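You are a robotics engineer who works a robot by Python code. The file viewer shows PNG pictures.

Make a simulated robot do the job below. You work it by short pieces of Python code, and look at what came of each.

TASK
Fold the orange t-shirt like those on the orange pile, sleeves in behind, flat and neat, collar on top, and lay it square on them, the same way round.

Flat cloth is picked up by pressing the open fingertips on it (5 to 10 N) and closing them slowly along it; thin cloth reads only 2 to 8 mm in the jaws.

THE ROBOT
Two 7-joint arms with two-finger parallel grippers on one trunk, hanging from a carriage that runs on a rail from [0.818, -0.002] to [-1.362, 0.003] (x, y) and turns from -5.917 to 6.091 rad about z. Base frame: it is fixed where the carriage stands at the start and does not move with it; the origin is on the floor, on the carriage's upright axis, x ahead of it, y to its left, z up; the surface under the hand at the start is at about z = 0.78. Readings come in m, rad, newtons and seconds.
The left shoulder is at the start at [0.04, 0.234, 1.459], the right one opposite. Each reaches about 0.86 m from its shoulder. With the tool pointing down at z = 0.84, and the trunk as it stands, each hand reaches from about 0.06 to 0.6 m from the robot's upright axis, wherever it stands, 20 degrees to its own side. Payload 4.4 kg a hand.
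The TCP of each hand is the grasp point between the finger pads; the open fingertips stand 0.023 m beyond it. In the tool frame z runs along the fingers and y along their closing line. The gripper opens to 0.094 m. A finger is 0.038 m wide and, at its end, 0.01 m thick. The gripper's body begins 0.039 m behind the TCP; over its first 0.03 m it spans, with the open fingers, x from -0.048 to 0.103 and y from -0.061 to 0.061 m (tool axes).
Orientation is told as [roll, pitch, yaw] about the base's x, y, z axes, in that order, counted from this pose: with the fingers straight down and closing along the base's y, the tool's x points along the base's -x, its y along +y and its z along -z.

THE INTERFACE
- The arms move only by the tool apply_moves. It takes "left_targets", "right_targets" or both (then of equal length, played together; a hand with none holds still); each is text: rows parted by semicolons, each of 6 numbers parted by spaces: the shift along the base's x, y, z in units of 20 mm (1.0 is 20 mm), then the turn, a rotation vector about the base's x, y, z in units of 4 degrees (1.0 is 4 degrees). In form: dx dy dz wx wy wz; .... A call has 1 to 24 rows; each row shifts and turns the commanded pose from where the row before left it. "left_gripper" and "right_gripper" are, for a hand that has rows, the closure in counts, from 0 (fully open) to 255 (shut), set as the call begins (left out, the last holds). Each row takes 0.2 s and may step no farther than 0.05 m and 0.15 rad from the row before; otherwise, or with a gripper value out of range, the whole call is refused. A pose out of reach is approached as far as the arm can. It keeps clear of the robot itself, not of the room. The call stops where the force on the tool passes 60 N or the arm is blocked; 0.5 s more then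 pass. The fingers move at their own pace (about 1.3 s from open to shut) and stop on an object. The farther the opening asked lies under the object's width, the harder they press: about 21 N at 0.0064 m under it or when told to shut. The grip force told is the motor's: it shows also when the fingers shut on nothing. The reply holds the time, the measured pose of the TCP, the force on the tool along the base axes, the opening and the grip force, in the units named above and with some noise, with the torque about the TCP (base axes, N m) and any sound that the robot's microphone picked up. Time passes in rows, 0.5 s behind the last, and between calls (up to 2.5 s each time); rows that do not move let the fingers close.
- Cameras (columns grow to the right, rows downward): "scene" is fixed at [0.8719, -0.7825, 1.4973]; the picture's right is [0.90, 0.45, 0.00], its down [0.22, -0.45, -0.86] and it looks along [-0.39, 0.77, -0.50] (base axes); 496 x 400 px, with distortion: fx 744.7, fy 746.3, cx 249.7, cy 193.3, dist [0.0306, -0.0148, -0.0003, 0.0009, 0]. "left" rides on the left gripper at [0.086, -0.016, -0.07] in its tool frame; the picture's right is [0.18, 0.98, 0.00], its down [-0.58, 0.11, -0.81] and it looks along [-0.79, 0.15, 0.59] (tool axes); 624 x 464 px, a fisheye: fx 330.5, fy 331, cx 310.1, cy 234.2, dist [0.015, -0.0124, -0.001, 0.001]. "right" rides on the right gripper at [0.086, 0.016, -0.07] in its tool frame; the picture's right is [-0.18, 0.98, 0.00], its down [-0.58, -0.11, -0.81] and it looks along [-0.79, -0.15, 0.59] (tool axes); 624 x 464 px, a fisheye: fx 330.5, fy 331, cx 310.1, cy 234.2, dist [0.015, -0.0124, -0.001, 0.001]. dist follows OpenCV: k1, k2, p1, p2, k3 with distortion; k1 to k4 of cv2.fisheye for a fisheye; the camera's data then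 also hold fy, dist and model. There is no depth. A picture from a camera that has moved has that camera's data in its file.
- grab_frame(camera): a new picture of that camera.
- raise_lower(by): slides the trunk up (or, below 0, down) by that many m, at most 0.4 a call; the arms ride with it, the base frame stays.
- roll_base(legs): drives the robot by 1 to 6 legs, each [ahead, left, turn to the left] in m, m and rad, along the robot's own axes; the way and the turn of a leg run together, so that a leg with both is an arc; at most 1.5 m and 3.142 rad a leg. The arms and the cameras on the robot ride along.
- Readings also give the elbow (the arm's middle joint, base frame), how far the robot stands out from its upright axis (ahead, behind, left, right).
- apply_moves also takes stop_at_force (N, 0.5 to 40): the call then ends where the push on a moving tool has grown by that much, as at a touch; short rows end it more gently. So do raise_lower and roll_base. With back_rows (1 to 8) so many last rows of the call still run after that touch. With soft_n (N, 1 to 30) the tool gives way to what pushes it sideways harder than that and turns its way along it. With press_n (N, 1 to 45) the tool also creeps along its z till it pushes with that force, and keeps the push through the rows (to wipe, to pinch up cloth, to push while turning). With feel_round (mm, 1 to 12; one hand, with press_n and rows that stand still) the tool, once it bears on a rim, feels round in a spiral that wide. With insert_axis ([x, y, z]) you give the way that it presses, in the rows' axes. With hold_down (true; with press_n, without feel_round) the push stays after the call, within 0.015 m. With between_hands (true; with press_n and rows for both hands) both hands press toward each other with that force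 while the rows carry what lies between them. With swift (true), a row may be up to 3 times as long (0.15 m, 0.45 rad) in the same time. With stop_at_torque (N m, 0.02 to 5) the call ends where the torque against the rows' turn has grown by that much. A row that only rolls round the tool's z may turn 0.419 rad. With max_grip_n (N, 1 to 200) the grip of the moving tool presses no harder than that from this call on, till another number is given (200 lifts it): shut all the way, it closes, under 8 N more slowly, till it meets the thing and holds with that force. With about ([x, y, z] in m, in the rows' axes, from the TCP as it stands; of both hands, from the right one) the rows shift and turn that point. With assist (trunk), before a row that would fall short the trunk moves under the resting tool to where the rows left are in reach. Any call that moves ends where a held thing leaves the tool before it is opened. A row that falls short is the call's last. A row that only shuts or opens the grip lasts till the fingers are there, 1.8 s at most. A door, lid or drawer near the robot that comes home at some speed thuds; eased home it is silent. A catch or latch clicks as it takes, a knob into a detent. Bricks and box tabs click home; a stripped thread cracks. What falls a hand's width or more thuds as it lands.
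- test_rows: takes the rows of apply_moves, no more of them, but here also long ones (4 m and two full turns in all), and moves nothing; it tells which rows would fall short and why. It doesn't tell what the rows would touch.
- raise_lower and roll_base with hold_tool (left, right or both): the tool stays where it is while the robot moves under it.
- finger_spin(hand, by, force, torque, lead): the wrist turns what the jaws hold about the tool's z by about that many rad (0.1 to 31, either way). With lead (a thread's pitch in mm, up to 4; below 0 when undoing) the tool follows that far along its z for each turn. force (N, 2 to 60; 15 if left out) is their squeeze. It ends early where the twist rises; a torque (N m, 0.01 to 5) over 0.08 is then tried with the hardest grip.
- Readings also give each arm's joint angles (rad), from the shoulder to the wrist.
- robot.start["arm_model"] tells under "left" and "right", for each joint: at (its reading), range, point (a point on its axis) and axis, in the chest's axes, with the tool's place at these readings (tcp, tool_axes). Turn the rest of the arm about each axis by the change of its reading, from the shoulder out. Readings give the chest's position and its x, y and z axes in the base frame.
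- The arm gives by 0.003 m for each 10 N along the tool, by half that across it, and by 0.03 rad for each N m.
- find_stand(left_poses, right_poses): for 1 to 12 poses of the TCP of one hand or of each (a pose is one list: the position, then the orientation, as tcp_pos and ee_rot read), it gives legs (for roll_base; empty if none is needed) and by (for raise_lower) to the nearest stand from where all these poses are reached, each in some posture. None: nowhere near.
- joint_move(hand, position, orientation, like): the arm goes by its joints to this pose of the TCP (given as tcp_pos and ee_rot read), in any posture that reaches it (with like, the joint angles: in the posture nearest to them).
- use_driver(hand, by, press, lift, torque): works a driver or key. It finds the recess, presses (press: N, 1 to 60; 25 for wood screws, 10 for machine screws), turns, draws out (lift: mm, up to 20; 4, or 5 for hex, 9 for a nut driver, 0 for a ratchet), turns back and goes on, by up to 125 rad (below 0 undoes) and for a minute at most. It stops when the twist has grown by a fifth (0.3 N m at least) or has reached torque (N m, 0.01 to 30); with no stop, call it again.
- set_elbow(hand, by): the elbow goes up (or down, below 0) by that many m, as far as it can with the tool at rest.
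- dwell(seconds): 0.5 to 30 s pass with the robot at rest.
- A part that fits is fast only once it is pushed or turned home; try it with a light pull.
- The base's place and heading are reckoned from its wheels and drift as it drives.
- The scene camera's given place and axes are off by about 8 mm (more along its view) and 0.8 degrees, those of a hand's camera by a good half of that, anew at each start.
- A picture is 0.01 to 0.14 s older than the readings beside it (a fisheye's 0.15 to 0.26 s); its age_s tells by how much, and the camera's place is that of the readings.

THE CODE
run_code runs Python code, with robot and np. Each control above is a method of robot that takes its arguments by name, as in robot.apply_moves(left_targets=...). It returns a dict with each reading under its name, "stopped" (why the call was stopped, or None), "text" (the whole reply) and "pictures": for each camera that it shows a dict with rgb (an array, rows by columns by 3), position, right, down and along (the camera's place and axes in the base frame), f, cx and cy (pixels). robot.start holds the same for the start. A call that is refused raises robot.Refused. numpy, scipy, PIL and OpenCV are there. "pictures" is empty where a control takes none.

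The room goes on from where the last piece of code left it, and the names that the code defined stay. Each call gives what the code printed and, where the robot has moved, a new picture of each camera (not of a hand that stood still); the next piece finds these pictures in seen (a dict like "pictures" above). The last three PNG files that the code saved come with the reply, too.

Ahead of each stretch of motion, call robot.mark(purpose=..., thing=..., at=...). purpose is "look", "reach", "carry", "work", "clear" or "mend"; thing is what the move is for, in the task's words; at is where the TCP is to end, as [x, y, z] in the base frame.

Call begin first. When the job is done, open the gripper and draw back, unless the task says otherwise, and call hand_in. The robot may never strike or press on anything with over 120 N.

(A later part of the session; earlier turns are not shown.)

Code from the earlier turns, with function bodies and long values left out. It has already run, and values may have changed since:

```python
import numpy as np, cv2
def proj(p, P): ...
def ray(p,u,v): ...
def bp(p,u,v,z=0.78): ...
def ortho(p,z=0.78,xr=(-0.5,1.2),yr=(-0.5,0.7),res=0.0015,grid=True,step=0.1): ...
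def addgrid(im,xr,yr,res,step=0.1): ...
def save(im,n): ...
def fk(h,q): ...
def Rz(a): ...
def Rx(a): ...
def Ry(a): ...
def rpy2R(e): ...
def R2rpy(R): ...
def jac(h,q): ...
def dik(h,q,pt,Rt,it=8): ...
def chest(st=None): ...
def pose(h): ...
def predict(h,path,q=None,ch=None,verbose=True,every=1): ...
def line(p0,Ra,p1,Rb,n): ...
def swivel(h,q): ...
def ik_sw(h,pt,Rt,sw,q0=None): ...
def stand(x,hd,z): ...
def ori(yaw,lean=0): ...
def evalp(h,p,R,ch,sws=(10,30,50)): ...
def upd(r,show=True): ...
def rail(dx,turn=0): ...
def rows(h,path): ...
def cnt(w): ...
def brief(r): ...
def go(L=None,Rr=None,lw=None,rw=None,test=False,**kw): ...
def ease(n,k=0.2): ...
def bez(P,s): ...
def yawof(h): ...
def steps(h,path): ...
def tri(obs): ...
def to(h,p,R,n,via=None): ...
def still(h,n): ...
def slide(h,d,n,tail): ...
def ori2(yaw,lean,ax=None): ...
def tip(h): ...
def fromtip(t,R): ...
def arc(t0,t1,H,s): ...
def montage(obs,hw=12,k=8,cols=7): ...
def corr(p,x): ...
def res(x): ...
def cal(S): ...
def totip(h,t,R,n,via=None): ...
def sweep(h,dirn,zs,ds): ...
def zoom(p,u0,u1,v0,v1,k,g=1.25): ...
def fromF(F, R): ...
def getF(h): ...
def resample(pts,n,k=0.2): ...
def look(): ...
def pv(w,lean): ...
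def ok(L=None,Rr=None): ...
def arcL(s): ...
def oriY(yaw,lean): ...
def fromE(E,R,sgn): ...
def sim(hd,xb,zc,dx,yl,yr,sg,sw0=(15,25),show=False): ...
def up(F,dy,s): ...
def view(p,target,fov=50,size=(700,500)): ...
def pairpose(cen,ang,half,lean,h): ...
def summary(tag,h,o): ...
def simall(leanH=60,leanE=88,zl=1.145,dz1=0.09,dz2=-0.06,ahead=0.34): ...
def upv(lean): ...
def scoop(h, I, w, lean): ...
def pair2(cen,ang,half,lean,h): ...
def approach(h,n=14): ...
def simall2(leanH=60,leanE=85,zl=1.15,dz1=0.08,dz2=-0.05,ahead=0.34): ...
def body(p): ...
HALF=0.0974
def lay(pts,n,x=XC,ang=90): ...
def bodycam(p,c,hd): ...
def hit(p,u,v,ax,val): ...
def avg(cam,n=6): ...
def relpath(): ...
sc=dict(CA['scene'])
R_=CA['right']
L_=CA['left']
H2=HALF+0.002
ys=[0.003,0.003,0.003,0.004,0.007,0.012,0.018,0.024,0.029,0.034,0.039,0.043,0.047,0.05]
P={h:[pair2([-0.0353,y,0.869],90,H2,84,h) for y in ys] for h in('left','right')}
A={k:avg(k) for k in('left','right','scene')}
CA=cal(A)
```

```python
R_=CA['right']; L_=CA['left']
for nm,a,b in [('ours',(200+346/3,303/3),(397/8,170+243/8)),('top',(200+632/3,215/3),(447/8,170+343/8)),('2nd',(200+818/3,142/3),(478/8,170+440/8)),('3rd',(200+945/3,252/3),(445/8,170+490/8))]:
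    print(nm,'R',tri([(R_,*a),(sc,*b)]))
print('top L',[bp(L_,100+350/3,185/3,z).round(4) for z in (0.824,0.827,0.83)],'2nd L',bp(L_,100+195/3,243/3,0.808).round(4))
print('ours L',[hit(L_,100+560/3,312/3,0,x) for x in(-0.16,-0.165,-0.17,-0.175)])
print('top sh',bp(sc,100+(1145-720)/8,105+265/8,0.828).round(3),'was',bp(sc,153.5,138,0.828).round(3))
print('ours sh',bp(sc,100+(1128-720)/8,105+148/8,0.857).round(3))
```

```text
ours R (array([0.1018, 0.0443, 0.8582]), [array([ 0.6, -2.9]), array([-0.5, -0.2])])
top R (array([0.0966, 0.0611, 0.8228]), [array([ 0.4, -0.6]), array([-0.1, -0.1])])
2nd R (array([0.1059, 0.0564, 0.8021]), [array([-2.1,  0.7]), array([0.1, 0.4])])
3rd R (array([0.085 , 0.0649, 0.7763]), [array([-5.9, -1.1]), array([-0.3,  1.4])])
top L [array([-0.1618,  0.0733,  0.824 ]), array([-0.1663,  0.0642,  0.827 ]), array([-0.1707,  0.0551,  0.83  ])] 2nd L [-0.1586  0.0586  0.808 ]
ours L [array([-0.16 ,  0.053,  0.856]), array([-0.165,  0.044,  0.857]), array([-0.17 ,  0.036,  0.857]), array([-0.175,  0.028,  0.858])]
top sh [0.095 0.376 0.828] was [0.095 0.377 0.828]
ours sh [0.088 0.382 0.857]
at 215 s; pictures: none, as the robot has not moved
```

```python
robot.mark(purpose="clear",thing="orange pile",at=[-0.035,0.07,1.08])
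key=[(0.045,0.869,84,H2),(0.034,0.869,84,H2),(0.018,0.870,84,H2),(0.002,0.874,84,H2),(-0.006,0.888,81,HALF+0.008),(-0.008,0.912,76,HALF+0.016),(0.0,0.942,70,HALF+0.026),(0.016,0.972,63,HALF+0.037),(0.036,1.0,56,HALF+0.048),(0.058,1.022,49,HALF+0.058),(0.08,1.038,43,HALF+0.066),(0.096,1.048,38,HALF+0.071),(0.104,1.052,35,HALF+0.073)]
P={h:[pair2([-0.0353,y,z],90,hf,ln,h) for y,z,ln,hf in key] for h in('left','right')}
for h in P: summary('rel',h,predict(h,P[h],verbose=False))
if ok(P['left'],P['right']):
    r=go(P['left'][:4],P['right'][:4])
    if r['stopped'] is None and ok(P['left'][4:],P['right'][4:]):
        r=go(P['left'][4:],P['right'][4:],lw=0.094,rw=0.094)
print(tip('left'),tip('right'))
S,C=look()
A={k:avg(k) for k in('left','right','scene')}; CA=cal(A)
save(zoom(A['scene'],0,200,70,260,5),'c.png')
a=ortho(CA['left'],0.857,(-0.25,0.2),(-0.03,0.45),0.0007,True,0.05)
b=ortho(CA['right'],0.857,(-0.25,0.2),(-0.03,0.45),0.0007,True,0.05)
save(np.hstack([a,b]),'a.png')
```

```text
rel left err 0.000 elb x -0.41..-0.30 y -0.27..-0.14 qmin [-1.09  0.12 -0.96  0.88 -2.29 -1.5  -0.71] qmax [-0.54  0.42 -0.57  2.43 -0.73 -0.7   0.98] jump 0.35
rel right err 0.000 elb x 0.24..0.46 y -0.09..-0.03 qmin [-0.41  0.22 -1.58  0.89 -1.72 -1.77 -0.05] qmax [-0.3   0.87 -1.4   2.44 -0.78 -1.47  0.88] jump 0.25
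t 217.2 stopped None
left [-0.1351, -0.0205, 0.8767] rot [84.1  0.  -0.4] F [1.9, 4.6, 0.6] w 0.075 gf 0.1 elb [-0.298, -0.155, 1.176] q [-0.581, 0.127, -0.972, 0.887, -2.283, -1.497, 0.979]
right [0.0643, -0.0201, 0.8762] rot [ -83.8   -0.1 -179.8] F [-1.2, -2.0, 2.3] w 0.075 gf 0.0 elb [0.244, -0.085, 1.15] q [-0.354, 0.222, -1.566, 0.902, -1.723, -1.765, 0.881]
  > left joints allow a turn about the tool's z of: [4.189, -2.094]
  > right joints allow a turn about the tool's z of: [2.094, -3.84]
t 219.5 stopped None
left [-0.2049, 0.0908, 1.0711] rot [34.9  0.3  0.1] F [1.3, -0.7, 0.9] w 0.094 gf 0.0 elb [-0.464, -0.19, 1.265] q [-0.833, 0.585, -0.775, 2.424, -0.785, -1.138, -0.508]
right [0.1353, 0.0902, 1.0708] rot [ -35.3    0.1 -179.8] F [-1.6, -1.5, -0.2] w 0.094 gf 0.0 elb [0.459, -0.02, 1.246] q [-0.276, 0.878, -1.433, 2.431, -0.785, -1.501, -0.038]
  > left joints allow a turn about the tool's z of: [3.491, -4.189]
  > right joints allow a turn about the tool's z of: [4.014, -3.665]
[-0.20502064  0.10395688  1.05223516] [0.1352898  0.10348887 1.05202753]
at 219 s; pictures: scene, right, left, c.png, a.png
```

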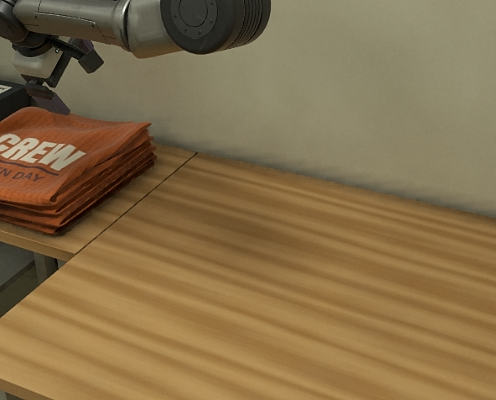

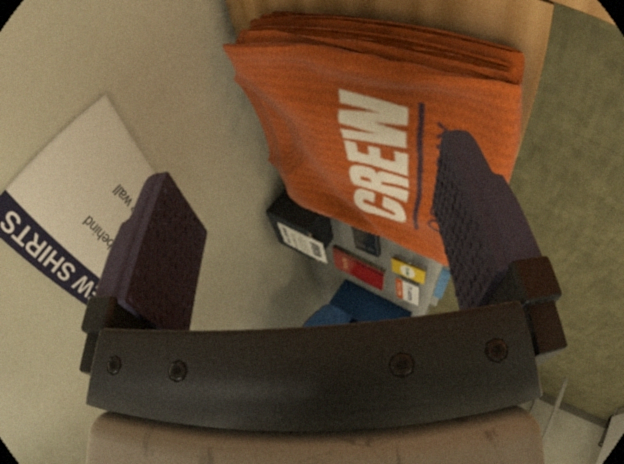

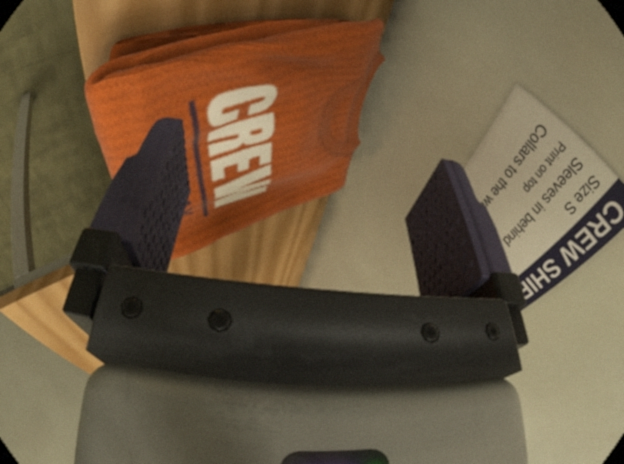

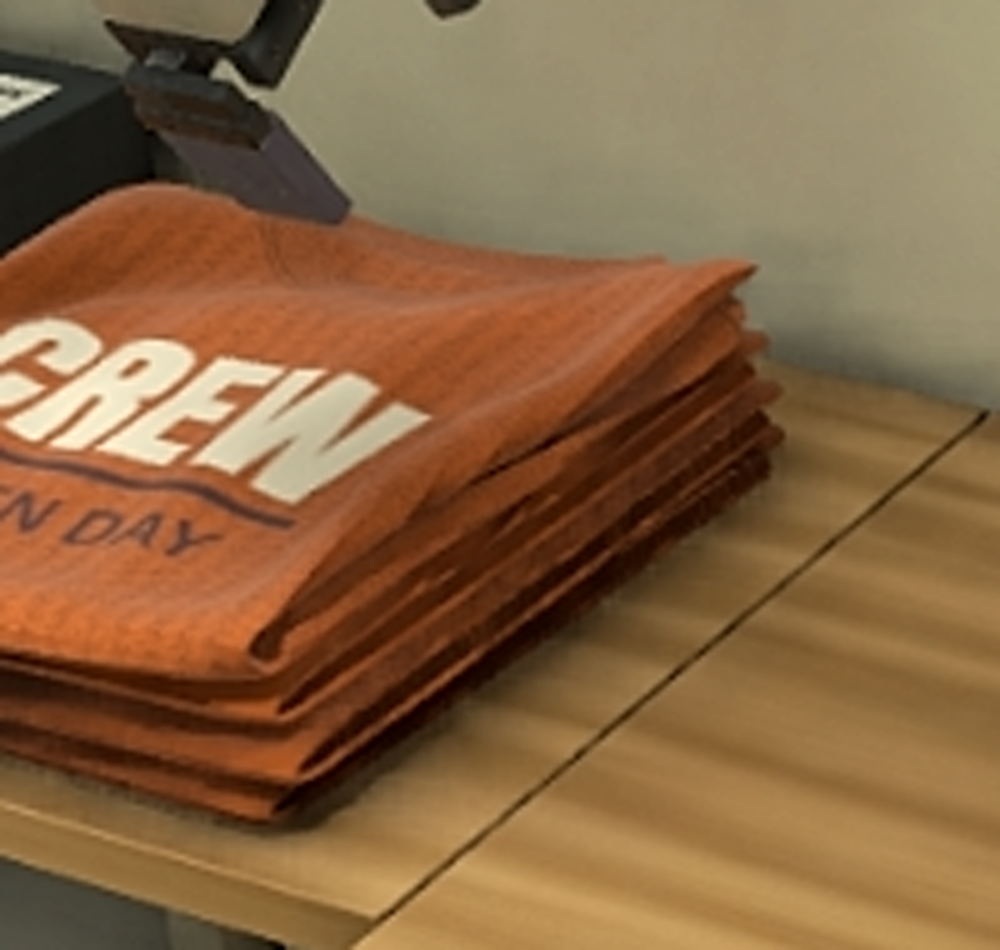

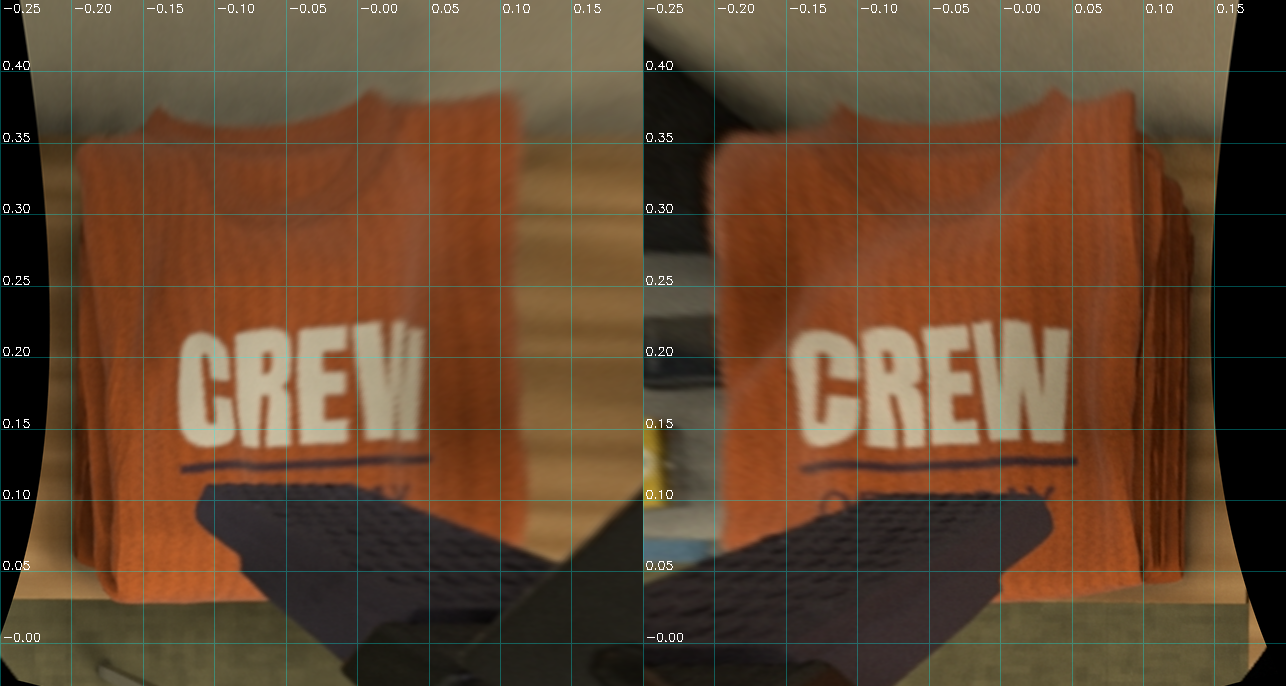

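```python
A={k:avg(k,10) for k in('left','right','scene')}; CA=cal(A)
save(zoom(A['left'],70,400,0,230,4,1.35),'l.png')
save(zoom(A['right'],210,540,0,270,4,1.35),'r.png')
save(zoom(A['scene'],0,100,90,170,11,1.5),'c.png')
```

```text
at 219 s; pictures: l.png, r.png, c.png
```

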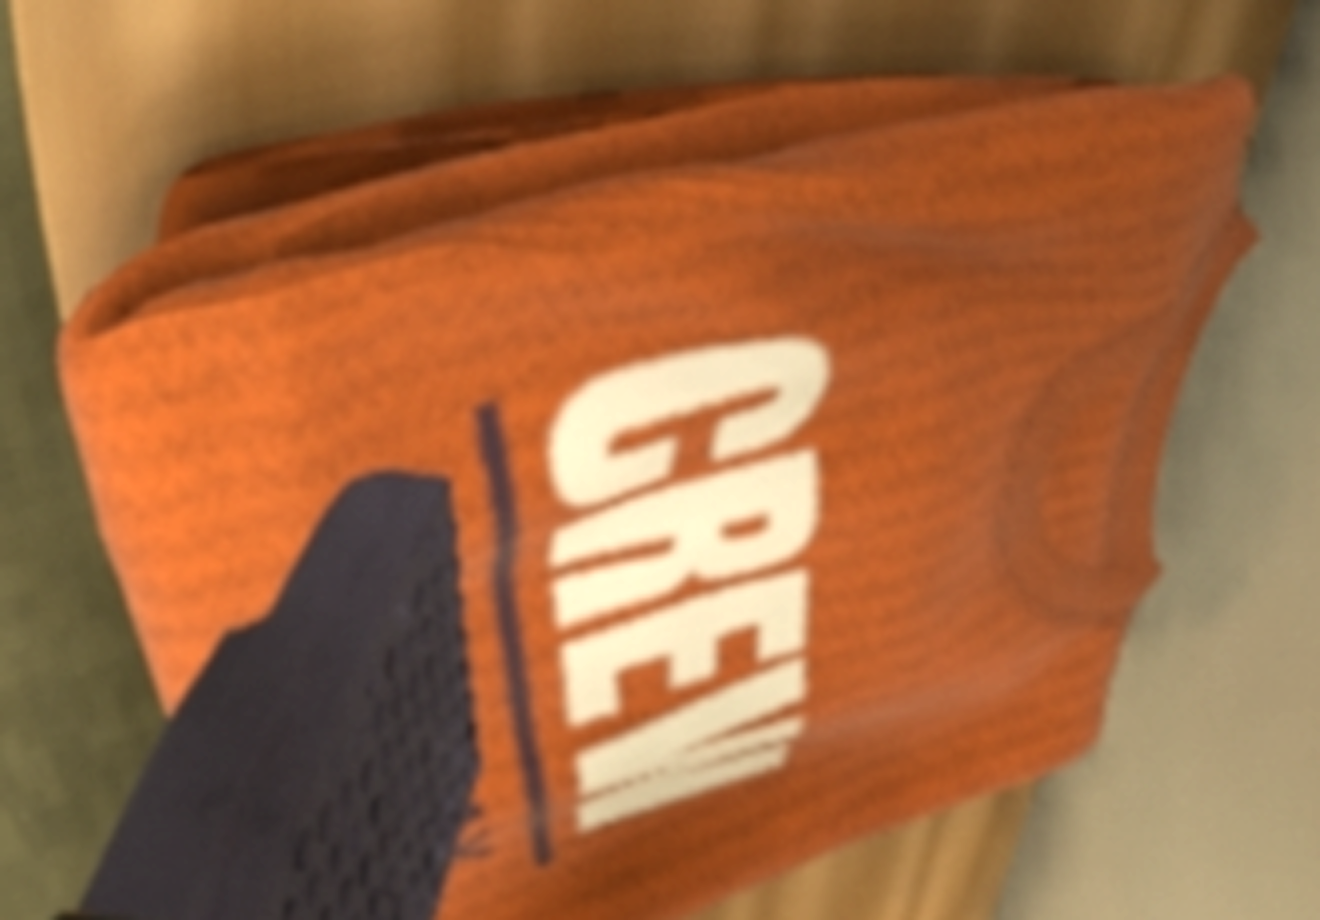

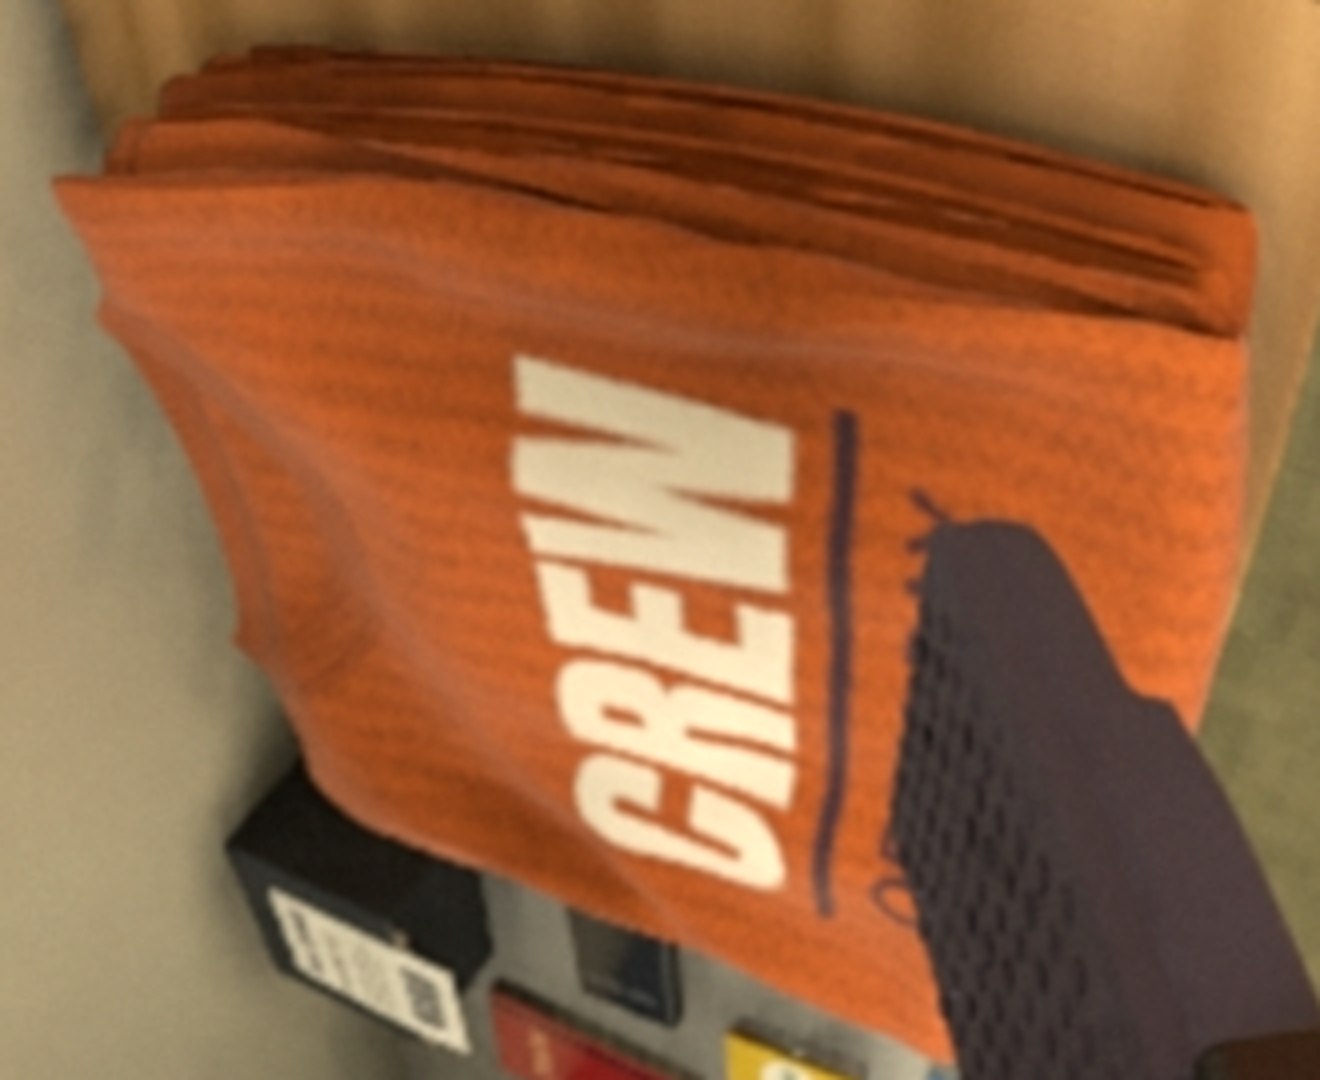

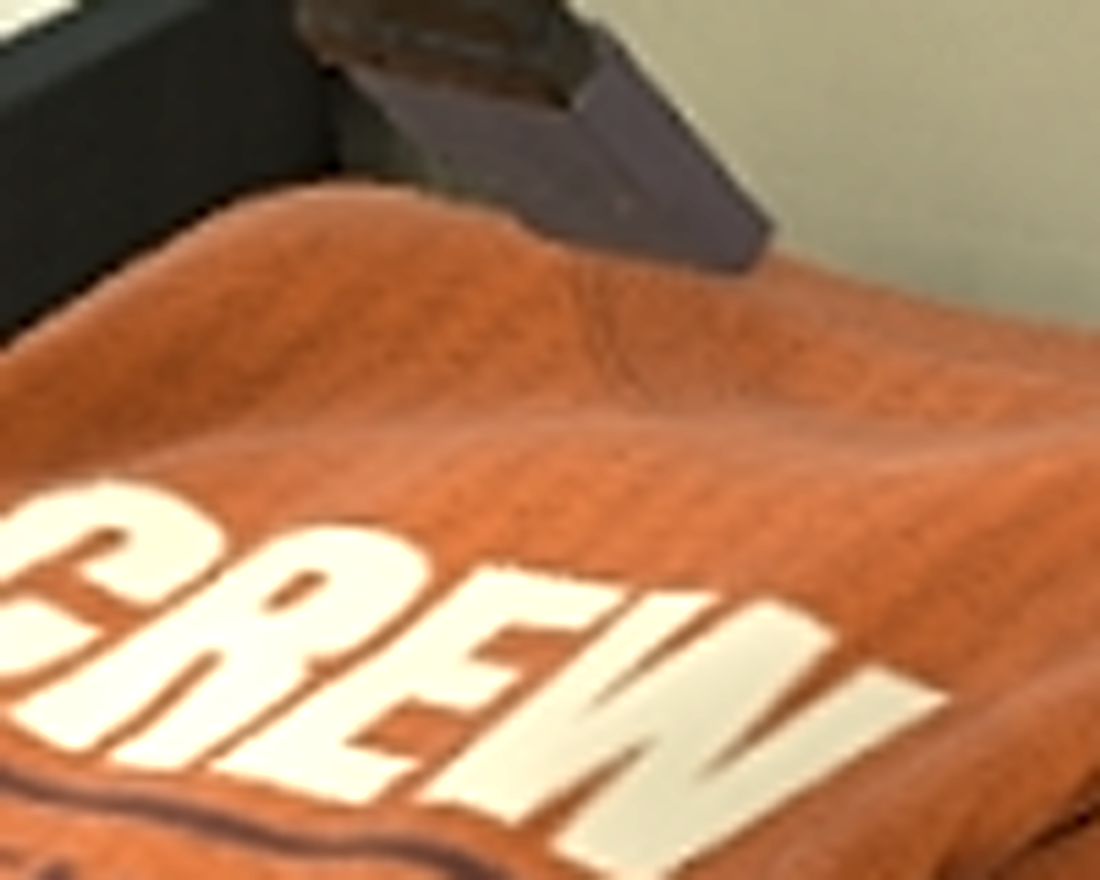

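```python
L_=CA['left']; R_=CA['right']; sc=dict(CA['scene']); sc['position']=sc['position']+[0.008,-0.005,0]
l=lambda x,y:(L_,70+x/4-0.4,y/4-0.4); r_=lambda x,y:(R_,210+x/4-0.4,y/4-0.4); s5=lambda x,y:(sc,x/5-0.4,70+y/5-0.4)
F={'neckL':[l(1258,237),r_(234,642)],'neckR':[l(1162,572),r_(98,322),s5(664,257)],'shR':[l(1095,748),r_(52,180),s5(757,264)],
'W top R':[l(786,764),r_(514,357),s5(432,416)],'W bot R':[l(580,833),r_(792,432),s5(297,503)],'bar R':[l(544,865),r_(847,410),s5(294,524)],'bar L':[l(486,402),r_(824,917)],
'E top L':[l(806,572),r_(553,642),s5(222,356)],'R bot L':[l(550,528),r_(792,808)],'E bot L':[l(553,630),r_(793,697),s5(98,438)],'C top':[l(830,375),r_(577,810),s5(45,320)],
'shL?':[l(1240,78),r_(312,780)],'foldR':[r_(1240,338),s5(250,652)],'collar bottom':[l(1000,490),r_(355,560)]}
for k,o in F.items(): print(k,tri(o))
for z in (0.85,0.86,0.87,0.88): print(z,'shL',bp(*l(1245,80),z).round(3),'foldL',bp(*l(70,335),z).round(3),'sc hump',bp(sc,32,106.5,z).round(3),'R hump',bp(*r_(350,818),z).round(3),bp(*r_(312,780),z).round(3))
# left outline of shirt in the right camera, crossed with the left camera's view of the upper crease
for (x,y) in [(312,780),(350,818),(400,843),(480,872),(560,903),(660,940),(760,985),(940,1060)]:
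    best=None
    for z in np.arange(0.84,0.90,0.001):
        X=bp(*r_(x,y),z); uv=proj(L_,X); X4=(uv[0]-70+0.4)*4; Y4=(uv[1]+0.4)*4
        edge=np.interp(X4,[70,200,300,460,600,700,800,950,1100,1240],[335,298,262,222,180,165,150,120,90,78])
        e=abs(Y4-edge)
        if best is None or e<best[0]: best=(e,X.round(3))
    print((x,y),best)
```

```text
neckL (array([-0.1307,  0.3955,  0.8416]), [array([0.5, 0.2]), array([ 0.4, -0.1])])
neckR (array([0.026 , 0.4069, 0.8418]), [array([-0.3, -0.2]), array([ 0.7, -0.1]), array([ 0.4, -0.7])])
shR (array([0.0961, 0.3731, 0.8658]), [array([-0.5, -0.1]), array([0.3, 0.6]), array([ 0.5, -0.4])])
W top R (array([0.0468, 0.2205, 0.8559]), [array([-0.8, -0.4]), array([-0. ,  0.1]), array([ 0.4, -0.6])])
W bot R (array([0.0438, 0.1421, 0.8554]), [array([-0.6, -0.2]), array([-0.4, -0.9]), array([-0.3, -0.5])])
bar R (array([0.0534, 0.1285, 0.8552]), [array([-0.6, -0. ]), array([-0.7, -0.6]), array([-0.2, -0.2])])
bar L (array([-0.1292,  0.1192,  0.8648]), [array([0., 0.]), array([-0.,  0.])])
E top L (array([-0.047 ,  0.2141,  0.8641]), [array([-0.2, -0.3]), array([ 0.7, -0.4]), array([ 0.1, -0.7])])
R bot L (array([-0.086 ,  0.1349,  0.8623]), [array([-0.3,  0. ]), array([-0.3, -0. ])])
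E bot L (array([-0.0455,  0.1387,  0.8586]), [array([2. , 1.2]), array([-0.8,  1.1]), array([-0.6,  1.8])])
C top (array([-0.1208,  0.2071,  0.8691]), [array([-2. , -2.1]), array([2.2, 1.5]), array([ 2.8, -1.7])])
shL? (array([-0.1922,  0.3586,  0.8496]), [array([4. , 1.4]), array([ 2.7, -0.8])])
foldR (array([0.1022, 0.0432, 0.8597]), [array([-0.5, -1.8]), array([-0.9, -0.3])])
collar bottom (array([-0.0479,  0.2972,  0.8535]), [array([1.7, 0.5]), array([ 1.7, -0.4])])
0.85 shL [-0.193  0.353  0.85 ] foldL [-0.167  0.032  0.85 ] sc hump [-0.199  0.356  0.85 ] R hump [-0.215  0.349  0.85 ] [-0.198  0.366  0.85 ]
0.86 shL [-0.197  0.341  0.86 ] foldL [-0.171  0.032  0.86 ] sc hump [-0.182  0.339  0.86 ] R hump [-0.199  0.337  0.86 ] [-0.182  0.354  0.86 ]
0.87 shL [-0.2   0.33  0.87] foldL [-0.176  0.032  0.87 ] sc hump [-0.166  0.321  0.87 ] R hump [-0.182  0.326  0.87 ] [-0.166  0.341  0.87 ]
0.88 shL [-0.204  0.318  0.88 ] foldL [-0.18   0.032  0.88 ] sc hump [-0.149  0.304  0.88 ] R hump [-0.166  0.314  0.88 ] [-0.15   0.329  0.88 ]
(312, 780) (np.float64(2.587693791310386), array([-0.196,  0.365,  0.851]))
(350, 818) (np.float64(1.7816531853304411), array([-0.197,  0.336,  0.861]))
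(400, 843) (np.float64(2.6221821397376743), array([-0.195,  0.307,  0.864]))
(480, 872) (np.float64(2.7545958014479766), array([-0.191,  0.265,  0.864]))
(560, 903) (np.float64(1.5577788179539596), array([-0.185,  0.226,  0.866]))
(660, 940) (np.float64(3.110621430659876), array([-0.181,  0.182,  0.866]))
(760, 985) (np.float64(3.9217864177932142), array([-0.179,  0.139,  0.868]))
(940, 1060) (np.float64(3.1650708880366665), array([-0.175,  0.068,  0.869]))
at 219 s; pictures: none, as the robot has not moved
```

Request:
hand_in()

```text
Handed in.
```

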